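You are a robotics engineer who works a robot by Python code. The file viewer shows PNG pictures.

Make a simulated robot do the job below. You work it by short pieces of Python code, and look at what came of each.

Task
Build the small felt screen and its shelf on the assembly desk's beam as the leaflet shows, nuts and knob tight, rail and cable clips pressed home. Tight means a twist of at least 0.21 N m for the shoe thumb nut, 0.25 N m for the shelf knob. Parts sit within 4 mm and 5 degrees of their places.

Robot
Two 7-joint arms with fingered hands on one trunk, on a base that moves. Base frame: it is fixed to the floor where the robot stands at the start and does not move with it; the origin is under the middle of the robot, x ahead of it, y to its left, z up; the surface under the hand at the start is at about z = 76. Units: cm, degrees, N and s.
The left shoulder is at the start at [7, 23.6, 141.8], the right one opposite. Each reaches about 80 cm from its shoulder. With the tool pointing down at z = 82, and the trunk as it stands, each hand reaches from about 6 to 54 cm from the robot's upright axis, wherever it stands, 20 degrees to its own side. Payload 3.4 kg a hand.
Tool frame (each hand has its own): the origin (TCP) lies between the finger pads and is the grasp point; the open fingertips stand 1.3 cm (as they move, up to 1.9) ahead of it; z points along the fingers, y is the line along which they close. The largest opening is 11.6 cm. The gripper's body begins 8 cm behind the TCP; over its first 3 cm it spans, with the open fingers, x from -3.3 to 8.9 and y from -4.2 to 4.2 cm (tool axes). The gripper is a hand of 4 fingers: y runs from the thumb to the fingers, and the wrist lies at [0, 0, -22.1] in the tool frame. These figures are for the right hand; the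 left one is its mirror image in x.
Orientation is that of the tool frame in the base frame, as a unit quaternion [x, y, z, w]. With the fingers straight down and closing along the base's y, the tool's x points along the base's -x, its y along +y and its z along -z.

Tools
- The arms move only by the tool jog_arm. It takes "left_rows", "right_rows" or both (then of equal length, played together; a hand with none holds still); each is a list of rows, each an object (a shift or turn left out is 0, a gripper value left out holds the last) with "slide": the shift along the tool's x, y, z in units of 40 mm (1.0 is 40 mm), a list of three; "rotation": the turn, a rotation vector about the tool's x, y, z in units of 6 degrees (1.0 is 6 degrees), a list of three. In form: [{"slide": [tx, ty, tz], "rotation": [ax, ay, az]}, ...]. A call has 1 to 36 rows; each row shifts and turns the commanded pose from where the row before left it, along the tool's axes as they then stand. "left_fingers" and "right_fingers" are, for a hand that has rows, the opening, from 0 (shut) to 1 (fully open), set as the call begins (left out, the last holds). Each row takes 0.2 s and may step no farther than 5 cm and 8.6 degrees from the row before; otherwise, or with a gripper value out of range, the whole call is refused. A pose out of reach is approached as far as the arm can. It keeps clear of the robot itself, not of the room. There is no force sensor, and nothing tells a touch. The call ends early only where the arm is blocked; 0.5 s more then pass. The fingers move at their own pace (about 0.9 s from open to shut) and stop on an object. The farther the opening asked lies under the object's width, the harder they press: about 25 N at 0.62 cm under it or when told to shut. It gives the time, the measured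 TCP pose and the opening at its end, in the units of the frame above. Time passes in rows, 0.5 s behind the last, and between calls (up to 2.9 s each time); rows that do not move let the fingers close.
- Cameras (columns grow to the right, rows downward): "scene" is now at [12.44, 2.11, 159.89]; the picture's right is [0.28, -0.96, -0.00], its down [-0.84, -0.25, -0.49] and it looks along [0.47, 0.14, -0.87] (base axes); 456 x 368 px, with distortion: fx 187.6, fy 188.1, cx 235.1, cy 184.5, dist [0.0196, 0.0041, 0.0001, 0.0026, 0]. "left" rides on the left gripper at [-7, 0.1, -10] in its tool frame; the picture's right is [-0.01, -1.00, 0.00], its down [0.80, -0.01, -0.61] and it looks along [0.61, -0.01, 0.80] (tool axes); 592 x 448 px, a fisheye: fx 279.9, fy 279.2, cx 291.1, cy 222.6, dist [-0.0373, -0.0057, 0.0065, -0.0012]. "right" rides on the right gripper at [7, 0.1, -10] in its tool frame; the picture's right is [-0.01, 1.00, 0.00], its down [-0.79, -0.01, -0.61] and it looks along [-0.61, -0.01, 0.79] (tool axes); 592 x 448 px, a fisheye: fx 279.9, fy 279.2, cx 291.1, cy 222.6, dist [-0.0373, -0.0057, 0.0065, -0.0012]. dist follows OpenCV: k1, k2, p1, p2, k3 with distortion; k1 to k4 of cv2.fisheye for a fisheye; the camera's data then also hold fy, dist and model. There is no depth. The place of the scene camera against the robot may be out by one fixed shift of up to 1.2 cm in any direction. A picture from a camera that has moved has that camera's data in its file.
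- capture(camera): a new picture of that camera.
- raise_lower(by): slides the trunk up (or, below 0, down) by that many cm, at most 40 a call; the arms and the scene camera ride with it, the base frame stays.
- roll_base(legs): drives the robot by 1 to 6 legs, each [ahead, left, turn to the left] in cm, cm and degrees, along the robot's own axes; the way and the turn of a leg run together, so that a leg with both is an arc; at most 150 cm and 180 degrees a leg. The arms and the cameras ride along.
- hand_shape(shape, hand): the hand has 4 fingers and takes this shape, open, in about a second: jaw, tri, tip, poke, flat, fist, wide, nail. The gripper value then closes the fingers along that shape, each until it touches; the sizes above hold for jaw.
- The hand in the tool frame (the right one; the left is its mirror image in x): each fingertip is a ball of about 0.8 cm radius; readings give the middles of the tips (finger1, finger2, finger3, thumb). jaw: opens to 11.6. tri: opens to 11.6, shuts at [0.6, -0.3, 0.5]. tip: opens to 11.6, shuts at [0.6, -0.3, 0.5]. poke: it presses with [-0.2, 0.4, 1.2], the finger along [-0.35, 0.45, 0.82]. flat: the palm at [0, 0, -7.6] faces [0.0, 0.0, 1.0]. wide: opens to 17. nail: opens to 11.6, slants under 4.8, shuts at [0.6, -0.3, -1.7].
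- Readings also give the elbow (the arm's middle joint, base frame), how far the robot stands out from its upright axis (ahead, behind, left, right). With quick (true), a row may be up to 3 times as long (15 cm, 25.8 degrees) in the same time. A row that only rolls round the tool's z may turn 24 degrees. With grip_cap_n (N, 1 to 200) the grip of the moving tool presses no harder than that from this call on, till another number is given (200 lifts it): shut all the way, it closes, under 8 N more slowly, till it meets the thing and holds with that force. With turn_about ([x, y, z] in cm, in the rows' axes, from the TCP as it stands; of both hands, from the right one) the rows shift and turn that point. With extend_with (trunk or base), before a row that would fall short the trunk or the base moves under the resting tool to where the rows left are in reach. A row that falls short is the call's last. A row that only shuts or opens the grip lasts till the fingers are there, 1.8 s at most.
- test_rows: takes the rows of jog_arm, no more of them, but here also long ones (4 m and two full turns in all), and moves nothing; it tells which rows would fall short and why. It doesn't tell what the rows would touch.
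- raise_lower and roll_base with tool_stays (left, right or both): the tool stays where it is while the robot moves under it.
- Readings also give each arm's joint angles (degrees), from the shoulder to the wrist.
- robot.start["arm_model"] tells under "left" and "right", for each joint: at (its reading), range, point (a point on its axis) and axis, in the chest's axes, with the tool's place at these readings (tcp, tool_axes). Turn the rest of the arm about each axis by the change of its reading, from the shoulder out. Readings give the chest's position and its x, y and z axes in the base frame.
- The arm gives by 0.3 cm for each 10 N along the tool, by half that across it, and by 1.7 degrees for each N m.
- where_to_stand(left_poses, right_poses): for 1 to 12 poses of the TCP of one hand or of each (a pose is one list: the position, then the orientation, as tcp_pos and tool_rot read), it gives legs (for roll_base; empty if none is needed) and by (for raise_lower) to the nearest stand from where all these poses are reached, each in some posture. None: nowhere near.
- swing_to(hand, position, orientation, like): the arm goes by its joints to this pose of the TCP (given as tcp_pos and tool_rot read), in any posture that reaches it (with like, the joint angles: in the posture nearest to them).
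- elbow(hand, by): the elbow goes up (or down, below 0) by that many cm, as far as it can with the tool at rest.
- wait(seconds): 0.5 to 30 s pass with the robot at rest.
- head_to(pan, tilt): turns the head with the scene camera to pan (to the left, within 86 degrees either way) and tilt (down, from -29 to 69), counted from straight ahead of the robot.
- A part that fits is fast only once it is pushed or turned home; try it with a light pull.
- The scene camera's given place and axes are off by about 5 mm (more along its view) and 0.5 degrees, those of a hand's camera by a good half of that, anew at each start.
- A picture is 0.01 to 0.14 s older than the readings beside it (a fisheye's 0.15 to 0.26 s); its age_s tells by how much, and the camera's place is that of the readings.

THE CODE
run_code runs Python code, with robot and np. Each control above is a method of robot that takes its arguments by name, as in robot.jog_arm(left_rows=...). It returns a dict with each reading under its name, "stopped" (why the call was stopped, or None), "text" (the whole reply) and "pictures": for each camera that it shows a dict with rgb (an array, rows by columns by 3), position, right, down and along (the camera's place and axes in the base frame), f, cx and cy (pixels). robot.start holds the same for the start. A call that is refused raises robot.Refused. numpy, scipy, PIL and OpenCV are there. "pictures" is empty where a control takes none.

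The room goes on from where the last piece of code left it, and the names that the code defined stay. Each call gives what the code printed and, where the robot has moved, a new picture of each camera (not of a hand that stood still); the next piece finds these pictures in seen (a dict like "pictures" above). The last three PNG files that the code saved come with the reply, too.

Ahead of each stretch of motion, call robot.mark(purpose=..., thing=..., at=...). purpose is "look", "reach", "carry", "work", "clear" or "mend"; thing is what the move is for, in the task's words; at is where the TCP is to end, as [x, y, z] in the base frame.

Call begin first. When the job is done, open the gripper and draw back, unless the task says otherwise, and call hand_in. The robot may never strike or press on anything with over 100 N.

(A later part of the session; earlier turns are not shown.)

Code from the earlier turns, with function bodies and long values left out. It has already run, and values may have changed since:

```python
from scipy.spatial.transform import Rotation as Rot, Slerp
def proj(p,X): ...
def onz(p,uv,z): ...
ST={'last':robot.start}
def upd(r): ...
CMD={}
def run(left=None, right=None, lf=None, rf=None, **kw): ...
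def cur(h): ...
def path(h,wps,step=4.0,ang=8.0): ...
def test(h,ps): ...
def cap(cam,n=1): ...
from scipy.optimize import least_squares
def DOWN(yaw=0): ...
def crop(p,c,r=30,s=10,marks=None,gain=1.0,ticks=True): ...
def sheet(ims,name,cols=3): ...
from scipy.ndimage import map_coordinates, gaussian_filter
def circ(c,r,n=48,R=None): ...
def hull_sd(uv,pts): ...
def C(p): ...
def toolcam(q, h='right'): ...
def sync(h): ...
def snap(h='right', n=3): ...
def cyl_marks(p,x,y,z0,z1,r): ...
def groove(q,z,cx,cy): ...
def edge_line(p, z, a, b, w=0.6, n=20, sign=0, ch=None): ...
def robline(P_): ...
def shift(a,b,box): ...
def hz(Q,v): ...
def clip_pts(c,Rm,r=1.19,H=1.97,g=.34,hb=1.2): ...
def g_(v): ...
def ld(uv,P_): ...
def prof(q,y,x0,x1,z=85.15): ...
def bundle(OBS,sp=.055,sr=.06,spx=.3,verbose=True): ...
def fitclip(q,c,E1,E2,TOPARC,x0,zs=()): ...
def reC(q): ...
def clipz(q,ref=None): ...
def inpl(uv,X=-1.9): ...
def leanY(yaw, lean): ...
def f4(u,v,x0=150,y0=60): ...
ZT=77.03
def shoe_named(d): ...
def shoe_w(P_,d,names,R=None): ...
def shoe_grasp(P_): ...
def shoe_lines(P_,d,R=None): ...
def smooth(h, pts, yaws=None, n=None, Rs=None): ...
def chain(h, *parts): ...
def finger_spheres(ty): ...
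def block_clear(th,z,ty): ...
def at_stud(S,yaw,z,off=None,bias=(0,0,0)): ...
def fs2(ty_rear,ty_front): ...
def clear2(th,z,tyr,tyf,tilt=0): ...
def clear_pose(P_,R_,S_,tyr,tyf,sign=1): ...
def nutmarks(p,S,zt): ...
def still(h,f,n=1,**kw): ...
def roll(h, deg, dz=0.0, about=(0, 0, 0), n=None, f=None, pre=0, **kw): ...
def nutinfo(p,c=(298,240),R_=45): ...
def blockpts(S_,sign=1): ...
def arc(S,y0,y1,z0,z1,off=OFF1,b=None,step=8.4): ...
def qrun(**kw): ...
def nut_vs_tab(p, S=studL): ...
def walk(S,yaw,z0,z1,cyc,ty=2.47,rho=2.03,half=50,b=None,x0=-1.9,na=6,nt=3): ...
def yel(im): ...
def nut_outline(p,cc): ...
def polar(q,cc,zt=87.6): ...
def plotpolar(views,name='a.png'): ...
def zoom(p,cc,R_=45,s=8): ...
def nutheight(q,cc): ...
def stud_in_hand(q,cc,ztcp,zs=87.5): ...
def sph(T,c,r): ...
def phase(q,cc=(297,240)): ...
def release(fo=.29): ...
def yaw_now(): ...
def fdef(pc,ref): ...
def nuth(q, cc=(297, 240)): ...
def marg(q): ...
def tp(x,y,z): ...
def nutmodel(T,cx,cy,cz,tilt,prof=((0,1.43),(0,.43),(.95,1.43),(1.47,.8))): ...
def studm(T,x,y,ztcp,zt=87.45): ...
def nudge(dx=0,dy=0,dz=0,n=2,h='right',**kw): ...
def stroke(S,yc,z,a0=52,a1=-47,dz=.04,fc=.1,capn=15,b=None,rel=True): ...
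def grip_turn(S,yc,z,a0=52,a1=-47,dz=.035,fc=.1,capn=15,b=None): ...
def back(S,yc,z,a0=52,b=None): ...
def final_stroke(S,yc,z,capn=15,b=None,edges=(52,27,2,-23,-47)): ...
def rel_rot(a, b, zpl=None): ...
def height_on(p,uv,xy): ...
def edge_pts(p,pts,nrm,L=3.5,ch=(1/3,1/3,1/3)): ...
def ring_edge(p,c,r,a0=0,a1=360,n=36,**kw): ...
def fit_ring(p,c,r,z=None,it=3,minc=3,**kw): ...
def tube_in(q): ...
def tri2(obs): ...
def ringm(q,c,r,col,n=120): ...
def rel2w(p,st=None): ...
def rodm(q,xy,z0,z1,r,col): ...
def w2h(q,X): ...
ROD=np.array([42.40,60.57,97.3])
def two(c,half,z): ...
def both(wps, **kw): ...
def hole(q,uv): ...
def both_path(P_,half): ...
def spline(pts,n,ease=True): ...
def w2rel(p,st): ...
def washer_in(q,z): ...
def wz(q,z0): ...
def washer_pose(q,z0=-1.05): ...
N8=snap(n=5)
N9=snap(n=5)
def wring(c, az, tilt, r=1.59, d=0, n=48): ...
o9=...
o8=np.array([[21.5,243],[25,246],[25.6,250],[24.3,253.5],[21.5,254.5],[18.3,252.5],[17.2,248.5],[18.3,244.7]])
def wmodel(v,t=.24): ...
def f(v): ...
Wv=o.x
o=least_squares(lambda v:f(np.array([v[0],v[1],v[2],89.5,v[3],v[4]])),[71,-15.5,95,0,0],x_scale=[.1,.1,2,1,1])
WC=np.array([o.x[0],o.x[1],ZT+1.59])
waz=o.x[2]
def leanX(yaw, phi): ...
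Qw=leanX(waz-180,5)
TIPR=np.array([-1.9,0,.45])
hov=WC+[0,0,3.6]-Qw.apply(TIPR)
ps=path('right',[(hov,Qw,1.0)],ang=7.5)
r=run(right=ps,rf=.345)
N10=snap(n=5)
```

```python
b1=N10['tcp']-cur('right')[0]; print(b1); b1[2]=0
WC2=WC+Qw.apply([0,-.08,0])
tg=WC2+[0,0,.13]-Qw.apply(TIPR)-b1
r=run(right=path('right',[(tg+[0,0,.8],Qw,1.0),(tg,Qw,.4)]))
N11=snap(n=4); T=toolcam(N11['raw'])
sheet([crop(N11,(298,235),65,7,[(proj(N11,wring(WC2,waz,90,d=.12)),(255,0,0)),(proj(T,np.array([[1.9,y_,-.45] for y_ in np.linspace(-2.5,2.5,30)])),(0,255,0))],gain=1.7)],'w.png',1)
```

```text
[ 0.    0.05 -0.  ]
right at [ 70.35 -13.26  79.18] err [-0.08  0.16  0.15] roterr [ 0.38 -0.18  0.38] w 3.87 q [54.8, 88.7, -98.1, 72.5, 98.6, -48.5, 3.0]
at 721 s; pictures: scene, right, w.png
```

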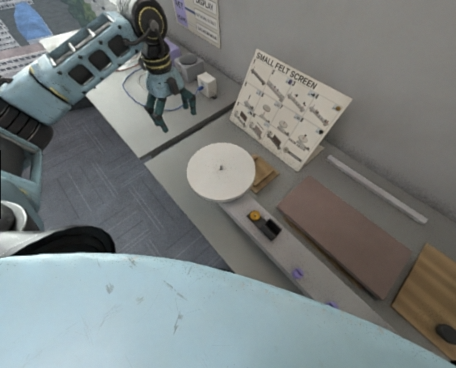

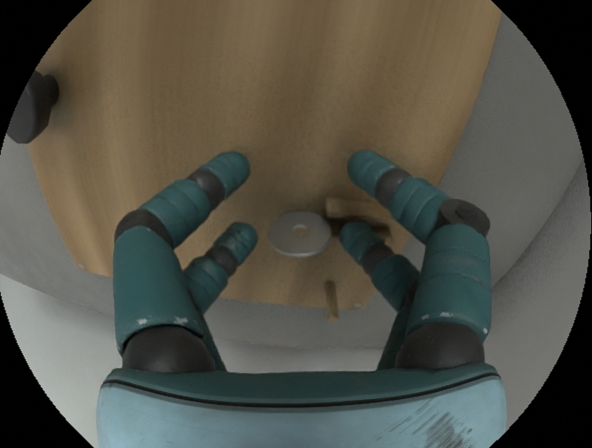

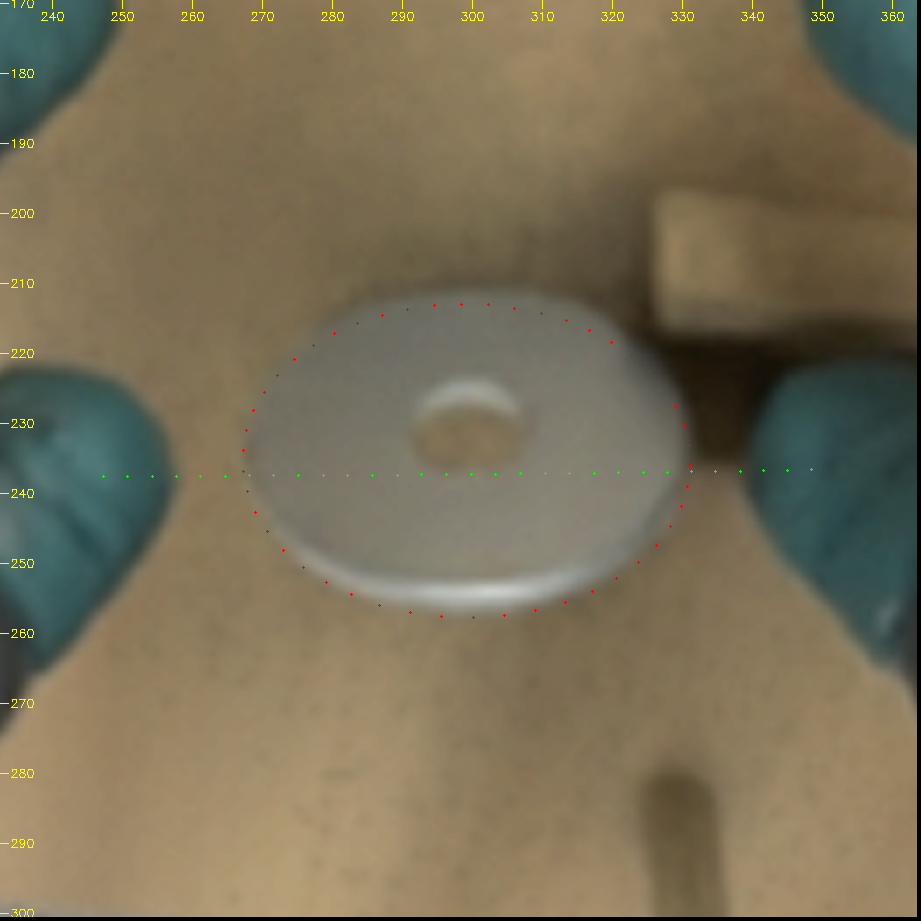

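```python
r=nudge(.13,.03,.08,1)
r=still('right',.14,grip_cap_n=7); print(r['right_fingertips'])
N12=snap(n=3)
sheet([crop(q,(298,235),55,6,gain=1.7) for q in (N11,N12)],'w.png',2)
```

```text
right at [ 70.33 -13.36  79.07] err [-0.11 -0.07  0.13] roterr [ 0.24 -0.53  0.07] w 3.91 q [54.8, 88.7, -98.1, 72.7, 98.3, -48.3, 3.5]
[[1.99, 1.59, 0.53], [-1.84, 1.65, 0.5], [-1.85, -1.66, 0.39], [1.85, -1.66, 0.52]]
at 723 s; pictures: scene, right, w.png
```

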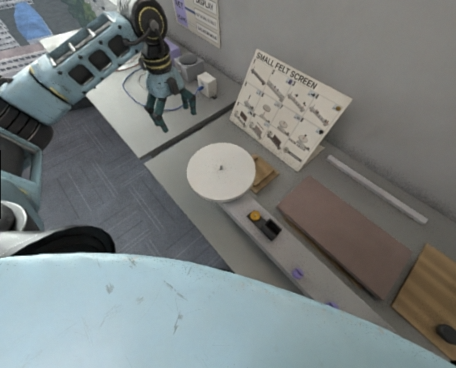

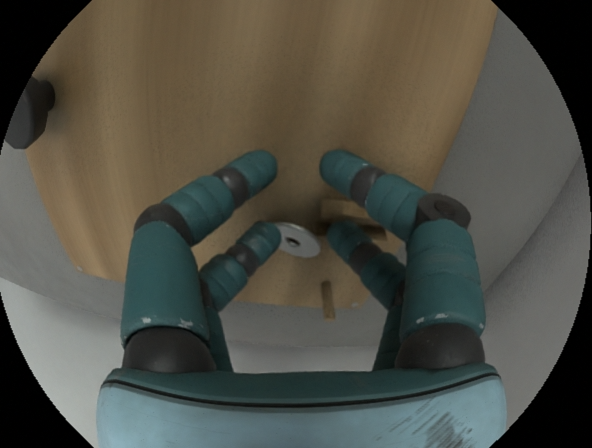

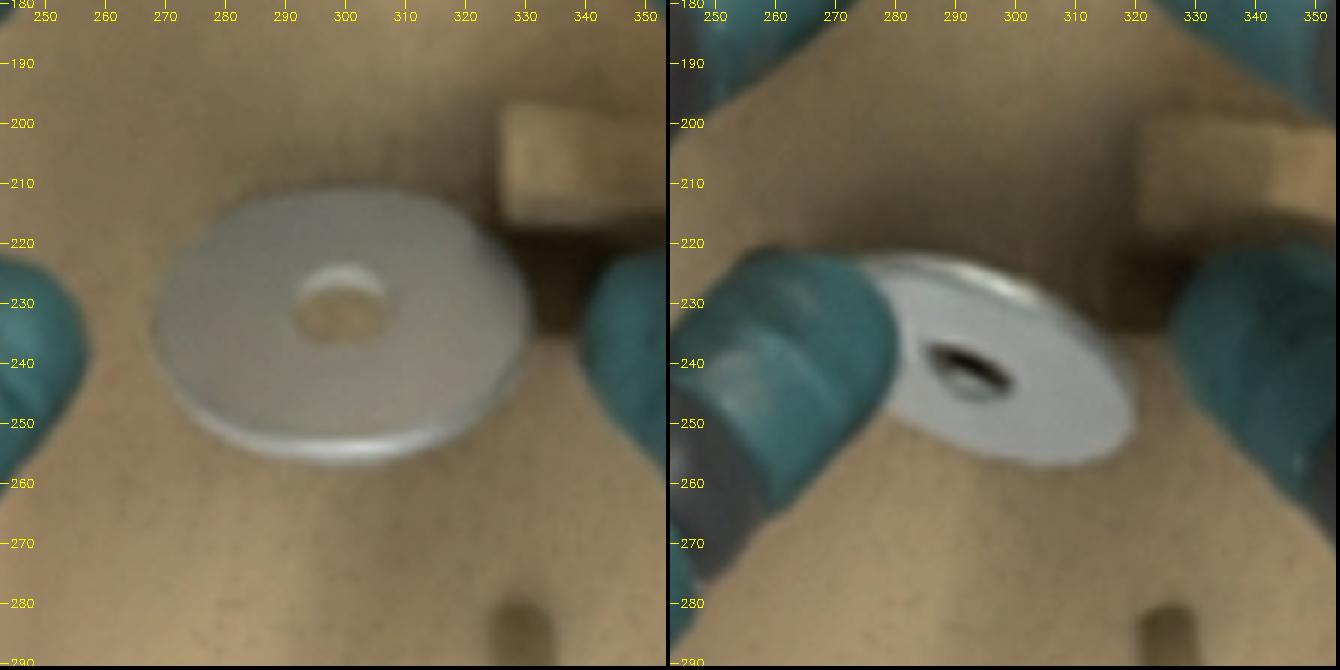

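```python
r=upd(robot.wait(seconds=0.5)); print(r['right_fingertips'])
N13=snap(n=4)
sheet([crop(q,(298,235),70,5,gain=1.7) for q in (N12,N13)],'w.png',2)
```

```text
[[1.99, 1.59, 0.53], [-1.89, 1.32, 0.48], [-1.85, -1.66, 0.39], [1.85, -1.66, 0.52]]
at 723 s; pictures: scene, w.png
```

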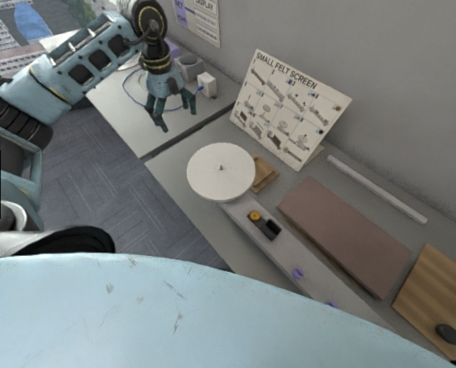

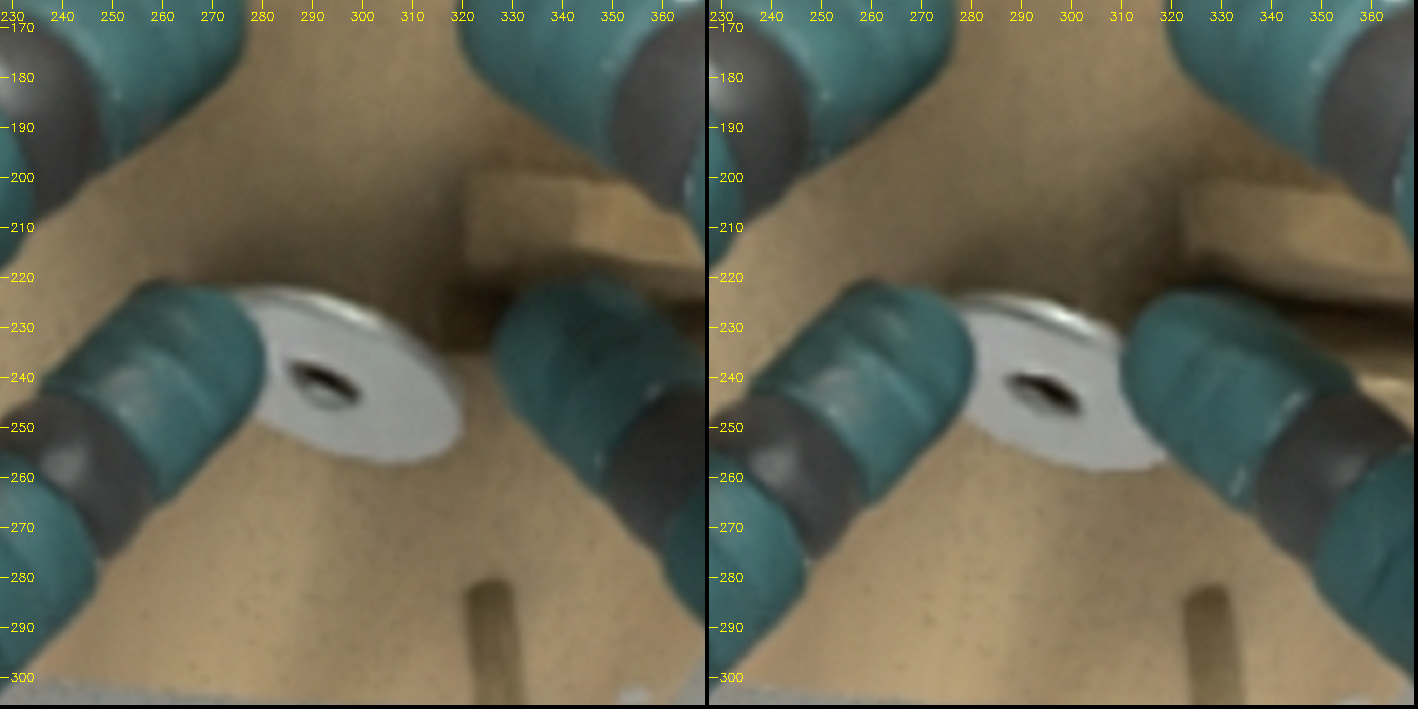

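```python
r=still('right',.36); print(r['right_fingertips'])
N14=snap(n=2)
sheet([crop(q,(298,235),70,5,gain=1.7) for q in (N13,N14)],'w.png',2)
```

```text
[[1.83, 2.93, 0.48], [-1.99, 3.17, 0.32], [-1.92, -2.83, 0.56], [1.99, -2.89, 0.51]]
at 724 s; pictures: scene, right, w.png
```

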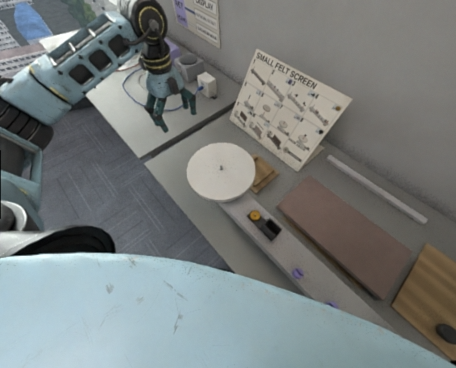

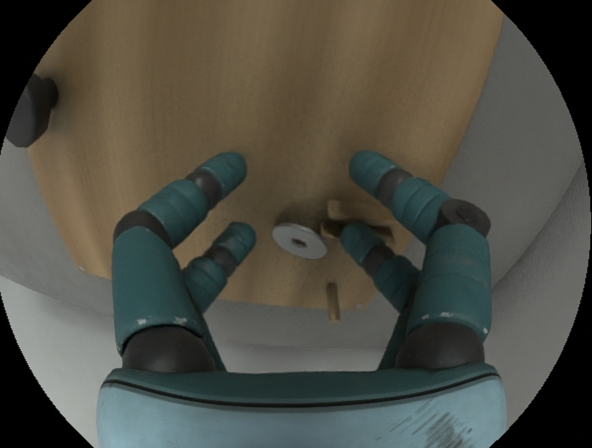

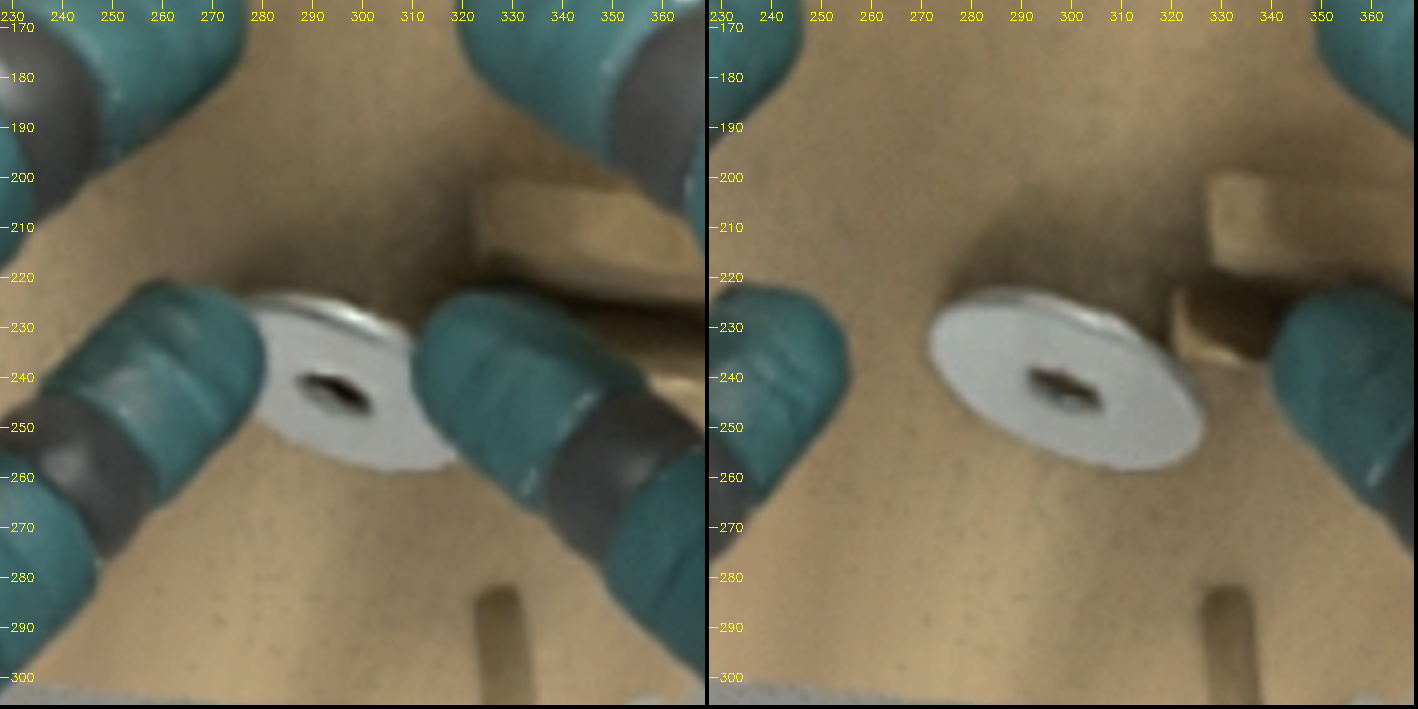

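```python
P0,R0=cur('right'); hov=np.array([68.9,-16.9,81.0])
ps=path('right',[(P0+[0,0,2.5],R0,1.3)]); CM=cur('right'); CMD['right']=ps[-1]
ps+=path('right',[(hov+[0,0,1.5],DOWN(0),1.0)],ang=8.3); CMD['right']=CM
assert 'every row' in test('right',ps)
r=run(right=ps)
r=upd(robot.hand_shape(shape='nail',hand='right'))
r=run(right=path('right',[(hov,DOWN(0),.4)]),rf=.39); print(r['right_fingertips'])
N15=snap(n=4)
sheet([crop(N15,(298,215),70,7,gain=1.7)],'w.png',1)
```

```text
12 every row is in reach
right at [ 68.83 -16.88  82.53] err [-0.07  0.02  0.03] roterr [ 0.34 -0.11  0.57] w 4.09 q [54.2, 95.8, -95.8, 71.5, 109.9, -52.4, -93.2]
right at [ 68.88 -16.93  81.06] err [-0.02 -0.03  0.06] roterr [ 0.23 -0.11  0.46] w 4.75 q [53.0, 93.6, -97.1, 69.2, 111.7, -50.3, -94.2]
[[1.87, 2.87, -1.26], [-1.82, 2.78, -1.41], [-1.88, -2.99, -1.24], [1.9, -2.76, -1.45]]
at 729 s; pictures: scene, right, w.png
```

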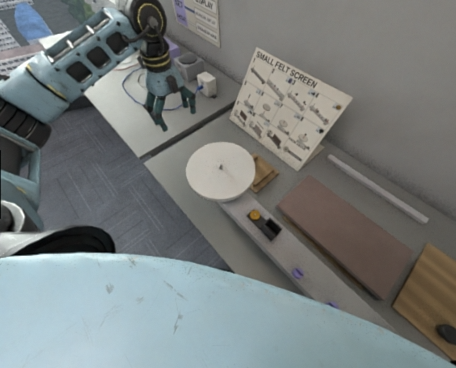

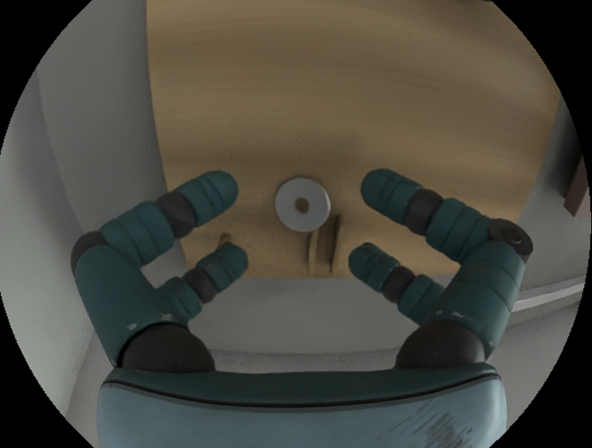

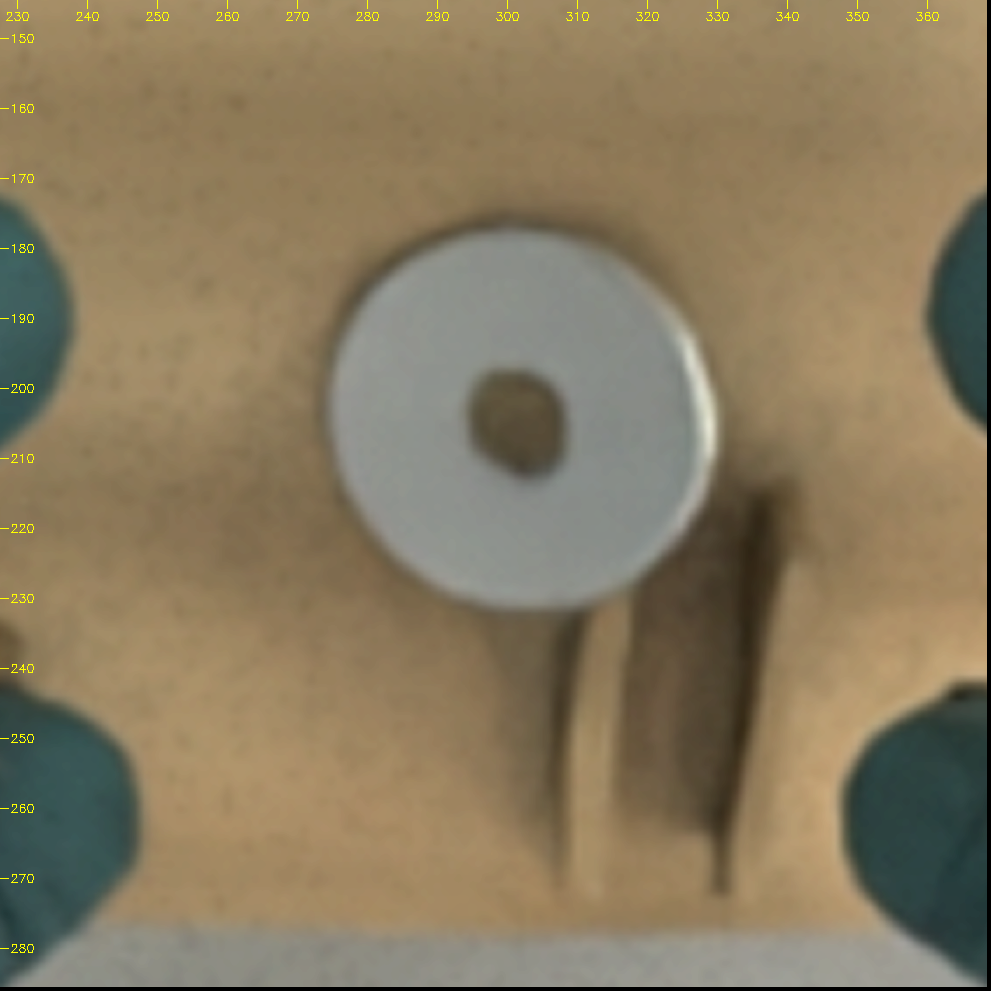

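```python
def outline(q,cc,r0,n=40):
    an=np.linspace(0,2*np.pi,n,endpoint=False); d=np.stack([np.cos(an),np.sin(an)],1); g=gaussian_filter((q['rgb'].astype(float)@[-1,0,1]),.6); o=[]
    c0=np.median(g[int(cc[1])-12:int(cc[1])+12,int(cc[0])-18:int(cc[0])+18])
    for k in d:
        t=np.arange(10,r0,.1); v=map_coordinates(g,[cc[1]+t*k[1],cc[0]+t*k[0]],order=1); bg=np.median(v[-30:]); ok=np.where(v>(c0+bg)/2)[0]
        if len(ok) and c0-bg>8: o.append(np.array(cc)+t[ok[-1]]*k)
    return np.array(o)
oa=outline(N15,(302,204.5),36); ob=outline(N14,(299,241),36)
def wm2(v,t=.24): 
    c=np.array(v[:3]); return np.r_[wring(c,v[3],v[4],d=t/2),wring(c,v[3],v[4],d=-t/2)]
f2=lambda v:np.r_[hull_sd(proj(N15,wm2(v)),oa),hull_sd(proj(N14,wm2(v)),ob)]
o=least_squares(f2,[70.9,-16.7,77.8,-125,25],x_scale=[.1,.1,.1,3,3],loss='soft_l1',f_scale=.5); print(o.x,np.abs(o.fun).mean(),wm2(o.x)[:,2].min(),wm2(o.x)[:,2].max()); Wv=o.x
print('rails',onz(N15,(338,213),ZT),onz(N15,(341,223),78.05),onz(N15,(314.5,233),78.05),onz(N15,(311,272),78.05),tri2([(N15,(340.5,223)),(N14,(328.5,215))]))
sheet([crop(q,cc,45,7,[(proj(q,wm2(Wv)),(255,0,0)),(o_,(0,255,0))],gain=1.7) for q,cc,o_ in ((N15,(302,210),oa),(N14,(300,238),ob))],'w.png',2)
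```

```text
[  70.84  -16.62   77.68 -140.92   26.41] 0.3770300453479532 76.86820493371728 78.49759081826294
rails [ 71.9  -14.3   77.03] [ 71.9  -14.26  78.05] [ 72.65 -15.8   78.05] [ 76.13 -15.87  78.05] (array([ 72.03, -14.28,  77.95]), [array([-0.2,  0.6]), array([-0.6, -0.5])])
at 729 s; pictures: w.png
```

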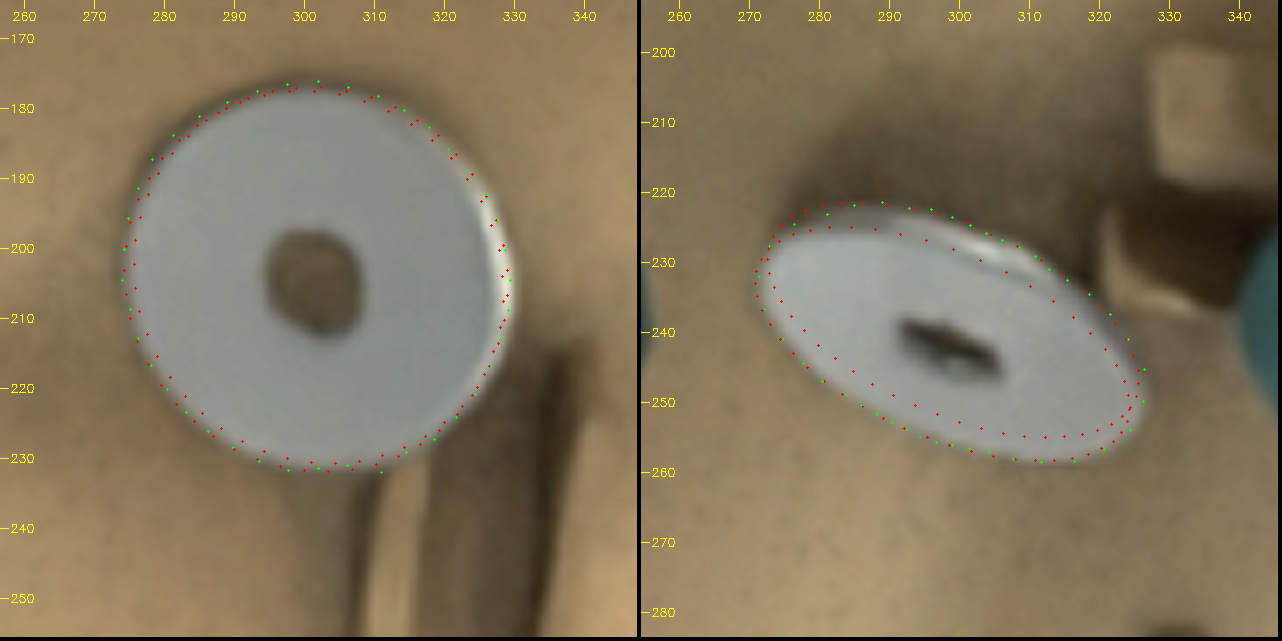

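```python
b1=N15['tcp']-cur('right')[0]; b1[2]=0; Q0=DOWN(0)
A=np.array([68.8,-16.62,76.7])-b1
robot.mark(purpose='mend',thing='washer',at=list(A+[0,-1.6,0]))
r=run(right=path('right',[(A+[0,0,1],Q0,1.7),(A,Q0,.5),(A+[0,-1.6,0],Q0,.35)])); print(r['right_fingertips'])
N16=snap(n=4)
sheet([crop(N16,(298,245),75,7,gain=1.7)],'w.png',1)
```

```text
right at [ 68.84 -18.22  76.55] err [ 0.06  0.01 -0.15] roterr [ 0.34 -0.11  0.46] w 4.57 q [47.5, 85.8, -100.1, 58.3, 122.1, -45.4, -102.5]
[[1.91, 2.8, -1.42], [-1.78, 2.68, -1.34], [-1.94, -2.81, -1.42], [1.9, -2.76, -1.45]]
at 732 s; pictures: scene, right, w.png
```

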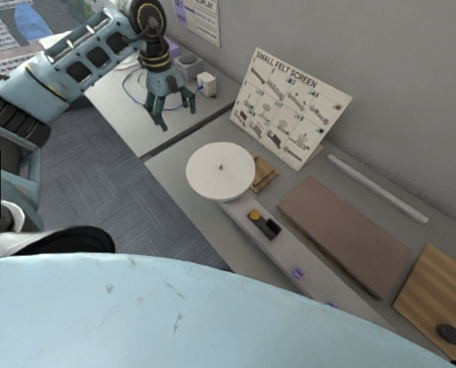

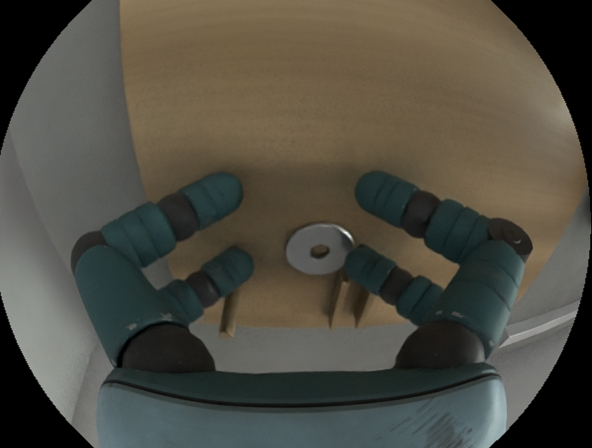

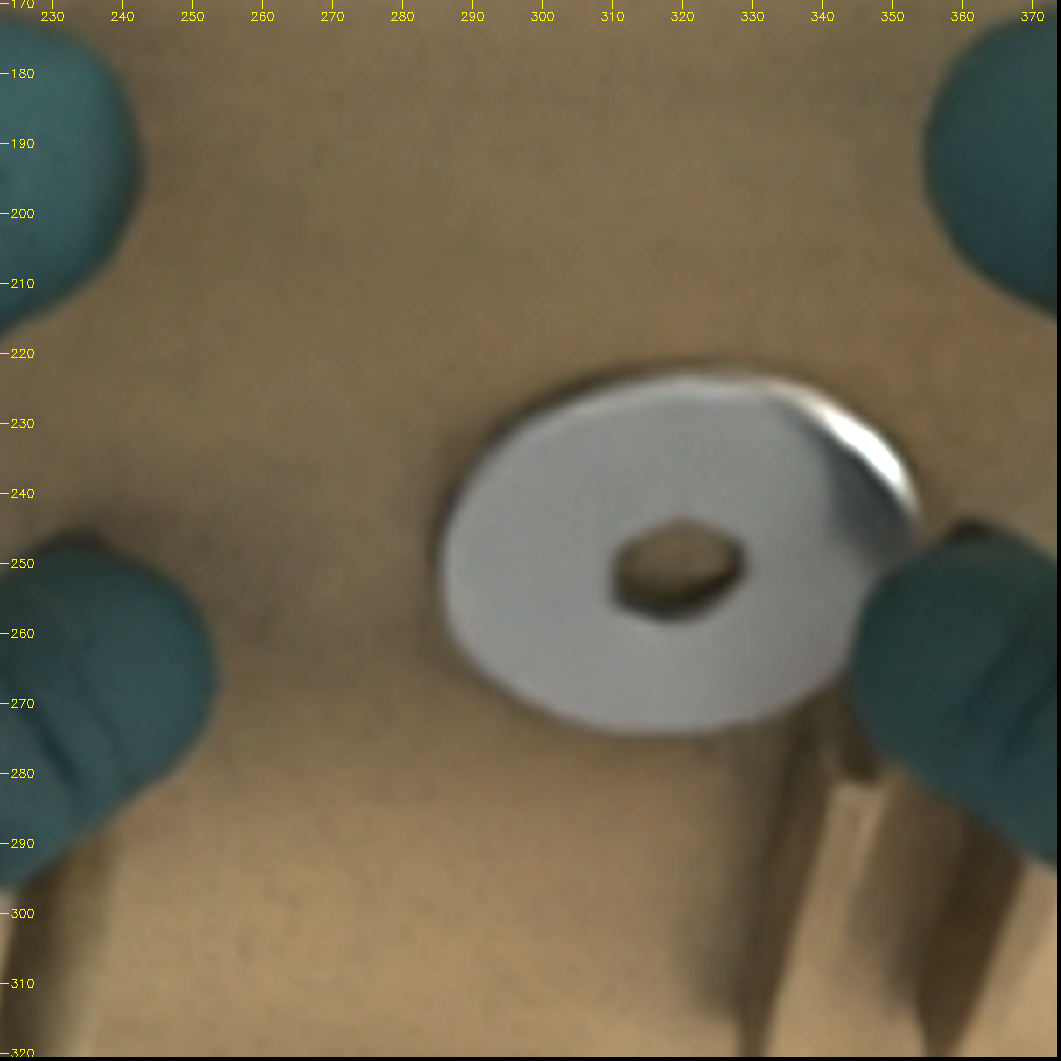

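```python
oc=outline(N16,(319,249),42,60); oc=oc[~((oc[:,0]>340)&(oc[:,1]>243))]
f3=lambda v:hull_sd(proj(N16,wm2(v)),oc)
o=least_squares(lambda v:f3([v[0],v[1],ZT+.12,0,0]),[70.5,-17.2],loss='soft_l1',f_scale=.5); print(o.x,np.abs(o.fun).mean()); v0=[*o.x,ZT+.12,0,0]
o=least_squares(lambda v:f3([v[0],v[1],ZT+.12+1.59*abs(np.sin(np.radians(v[3]))),v[2],v[3]]),[70.5,-17.2,-90,8],x_scale=[.1,.1,5,2],loss='soft_l1',f_scale=.5); print(o.x,np.abs(o.fun).mean(),N16['tcp']); v=o.x; v1=[v[0],v[1],ZT+.12+1.59*abs(np.sin(np.radians(v[3]))),v[2],v[3]]
sheet([crop(N16,(320,250),45,7,[(proj(N16,wm2(v_)),(255,0,0)),(oc,(0,255,0))],gain=1.7) for v_ in (v0,v1)],'w.png',2)
```

```text
[ 70.72 -17.22] 0.5645901545186621
[ 70.67 -17.22 -63.51   2.24] 0.5106157126195496 [ 68.81 -18.19  76.64]
at 732 s; pictures: w.png
```

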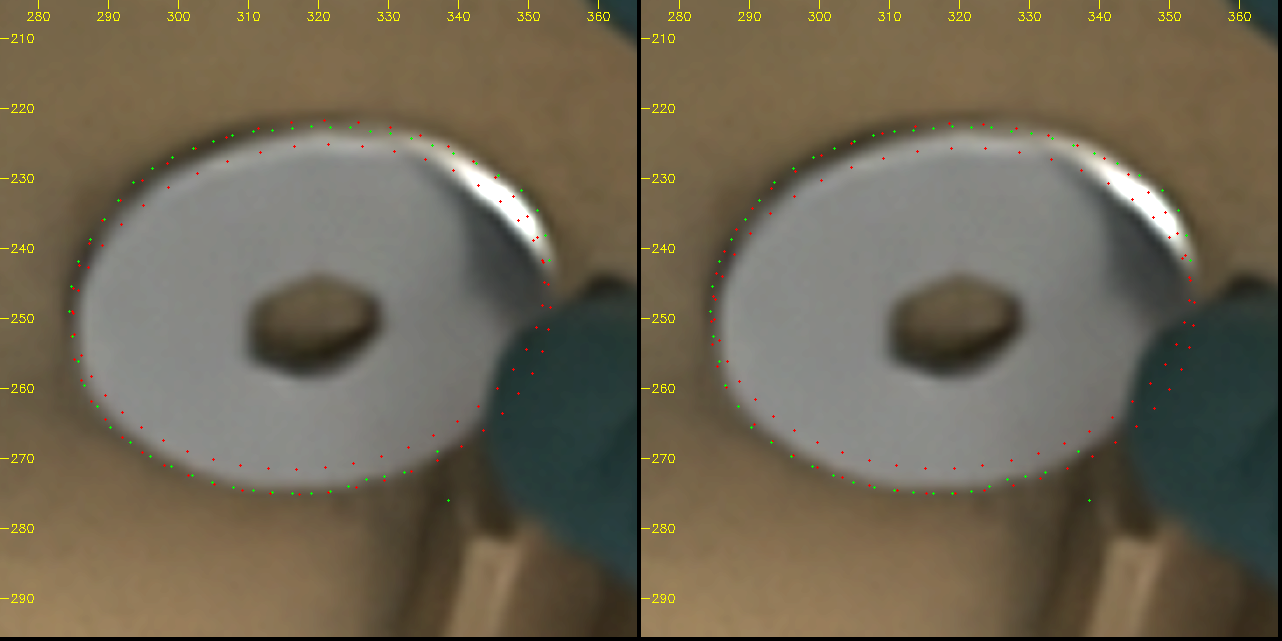

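```python
P0,R0=cur('right'); d=np.array([70.72-1.88,-17.22])-N16['tcp'][:2]; print(d,P0)
robot.mark(purpose='mend',thing='washer',at=[68.84,-17.22,76.0])
A=np.r_[P0[:2]+d,76.7]
r=run(right=path('right',[(A,Q0,.5),(np.r_[A[:2],76.1],Q0,.3)])); print(r['right_fingertips'])
N17=snap(n=3)
r=run(right=[(np.r_[A[:2],76.0],Q0)]+[(np.r_[A[:2],75.9],Q0)]*9,rf=.08,grip_cap_n=6); print(r['right_fingertips'])
N18=snap(n=3)
sheet([crop(q,(298,255),60,6,gain=1.7) for q in (N17,N18)],'w.png',2)
```

```text
[0.03 0.97] [ 68.78 -18.23  76.7 ]
right at [ 68.83 -17.23  76.25] err [0.02 0.04 0.15] roterr [ 0.11 -0.23  0.46] w 4.45 q [47.5, 85.5, -99.9, 59.6, 120.4, -44.6, -100.2]
[[1.91, 2.8, -1.42], [-1.78, 2.68, -1.34], [-1.94, -2.81, -1.42], [1.9, -2.76, -1.45]]
right at [ 68.81 -17.36  75.96] err [ 0.   -0.09  0.06] roterr [ 0.23 -0.34  0.34] w 1.37 q [47.1, 85.1, -100.0, 59.2, 121.0, -44.2, -100.6]
[[1.89, 1.11, -1.96], [-1.89, 1.81, -1.73], [-1.84, -1.68, -1.84], [1.89, -1.25, -1.86]]
at 735 s; pictures: scene, right, w.png
```

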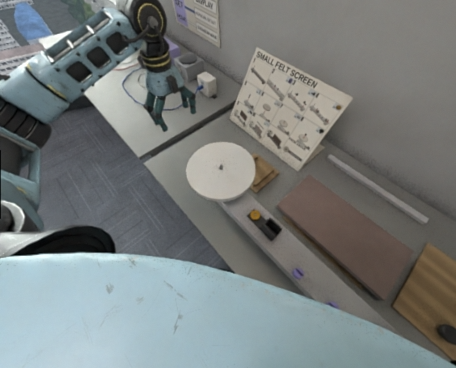

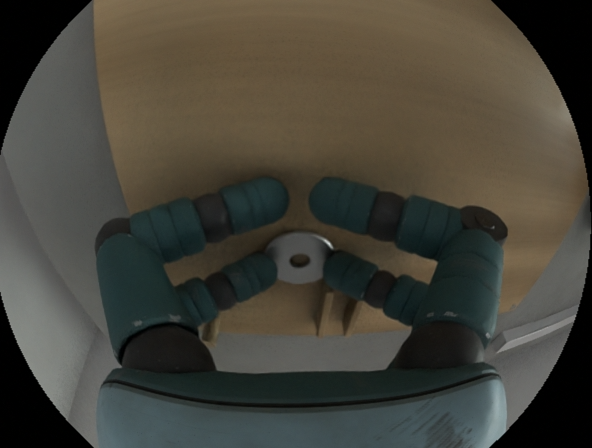

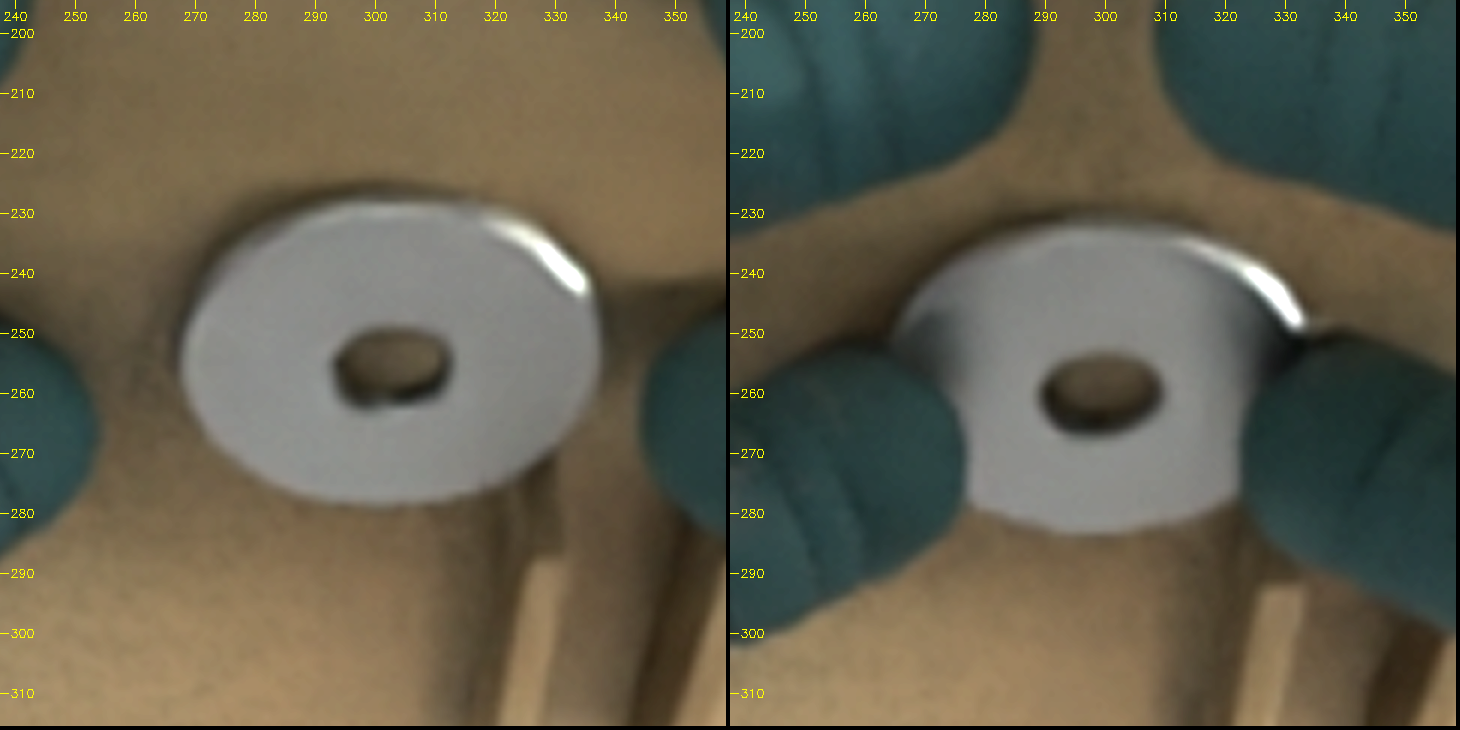

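```python
robot.mark(purpose='carry',thing='washer',at=[40.5,60.6,96])
P0,R0=cur('right')
r=run(right=path('right',[(P0+[0,0,.9],R0,.45)])); print(r['right_fingertips'])
Ws=[snap(n=2)]
for i in range(2):
    r=upd(robot.wait(seconds=2)); print(r['time_s'],r['right_fingertips']); Ws.append(snap(n=2))
print([shift(Ws[0],q,(285,250,313,270))[0] for q in [N18]+Ws[1:]])
sheet([crop(q,(298,260),45,6,gain=1.7) for q in Ws],'w.png',3)
```

```text
right at [ 68.84 -17.16  76.65] err [ 0.03  0.11 -0.15] roterr [0.11 0.   0.34] w 1.32 q [47.8, 86.5, -99.4, 61.0, 119.3, -45.1, -99.4]
[[1.89, 1.11, -1.96], [-1.85, 1.75, -1.67], [-1.96, -1.74, -1.72], [1.89, -1.25, -1.86]]
738.1 [[1.89, 1.11, -1.96], [-1.85, 1.75, -1.67], [-1.96, -1.74, -1.72], [1.89, -1.25, -1.86]]
740.1 [[1.89, 1.11, -1.96], [-1.85, 1.75, -1.67], [-1.96, -1.74, -1.72], [1.89, -1.25, -1.86]]
[array([-0.47,  1.59]), array([-0.04,  0.07]), array([-0.05,  0.09])]
at 740 s; pictures: scene, right, w.png
```

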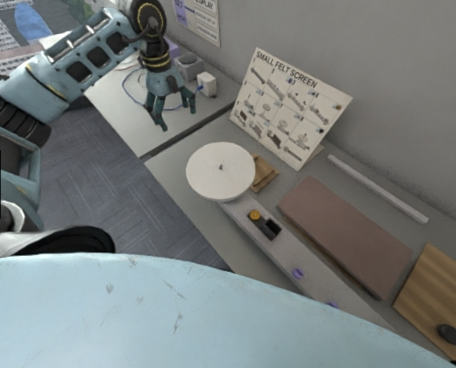

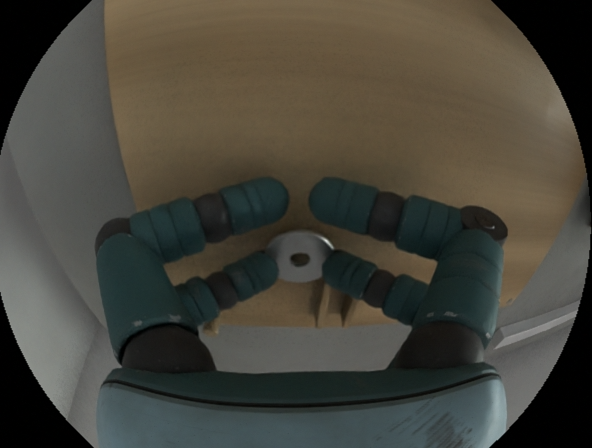

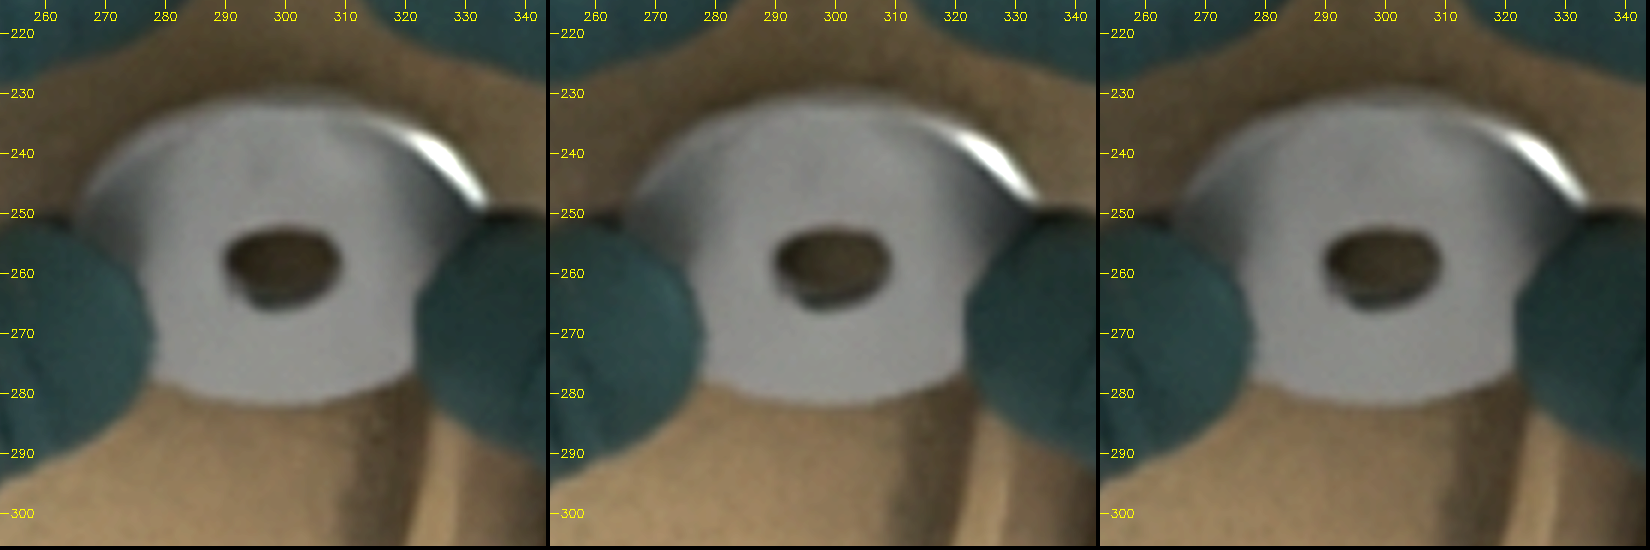

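```python
def held(q): 
    s,cq=shift(Ws[0],q,(268,232,332,282)); return s,cq
def washer_ok(q):
    a=q['rgb'][238:248,290:308].mean((0,1)); h_=q['rgb'][256:262,296:304].mean((0,1)); f=ST['last']['right_fingertips']; print('face',a.round(),'hole',h_.round(),f[1],f[2]); return f[1][1]-f[2][1]>3.2
P0,R0=cur('right')
P_=spline([P0,P0+[0,0,4.5],[67,-14,85],[63,-2,87.5],[60,10,89]],26)
print(np.linalg.norm(np.diff(np.r_[[P0],P_],axis=0),axis=1).round(1))
r=run(right=[(p_,Q0) for p_ in P_]); q=snap(n=1)
if washer_ok(q):
    P0=cur('right')[0]; WH=np.array([-1.9,.03,0]); hov=at_stud(ROD,0,99.3,WH)
    P_=spline([P0,[56,26,93],[49,44,99],[42.5,56,100],hov[0]],34); print(np.linalg.norm(np.diff(np.r_[[P0],P_],axis=0),axis=1).max())
    ps=[(p_,Q0) for p_ in P_]; assert 'every row' in test('right',ps)
    r=run(right=ps); q=snap(n=5); washer_ok(q)
O1=q; O1L=cap('left',4)
sheet([crop(O1,(298,235),60,8,[(proj(O1,circ(ROD,.3,20)),(255,0,0))],gain=1.4)],'w.png',1)
```

```text
[0.8 0.9 1.  1.  1.  1.3 1.6 1.7 1.4 1.5 1.7 1.8 1.8 1.8 1.8 1.7 1.6 1.6 1.5 1.4 1.3 1.2 1.1 1.  0.9 0.7]
right at [59.87 10.13 89.1 ] err [-0.13  0.13  0.1 ] roterr [0.11 0.   0.34] w 1.32 q [50.3, 98.0, -75.4, 128.0, 78.2, -67.1, -28.7]
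face [94. 95. 92.] hole [95. 94. 88.] [-1.85, 1.75, -1.67] [-1.96, -1.74, -1.72]
2.141165746157317
34 every row is in reach
right at [40.   60.31 99.44] err [-0.5  -0.23  0.14] roterr [ 0.11 -0.11  0.34] w 1.31 q [79.9, -12.9, -81.7, 73.6, 77.1, -97.0, 23.2]
face [96. 96. 94.] hole [151. 149. 139.] [-1.85, 1.75, -1.67] [-1.96, -1.74, -1.72]
at 754 s; pictures: scene, right, w.png
```

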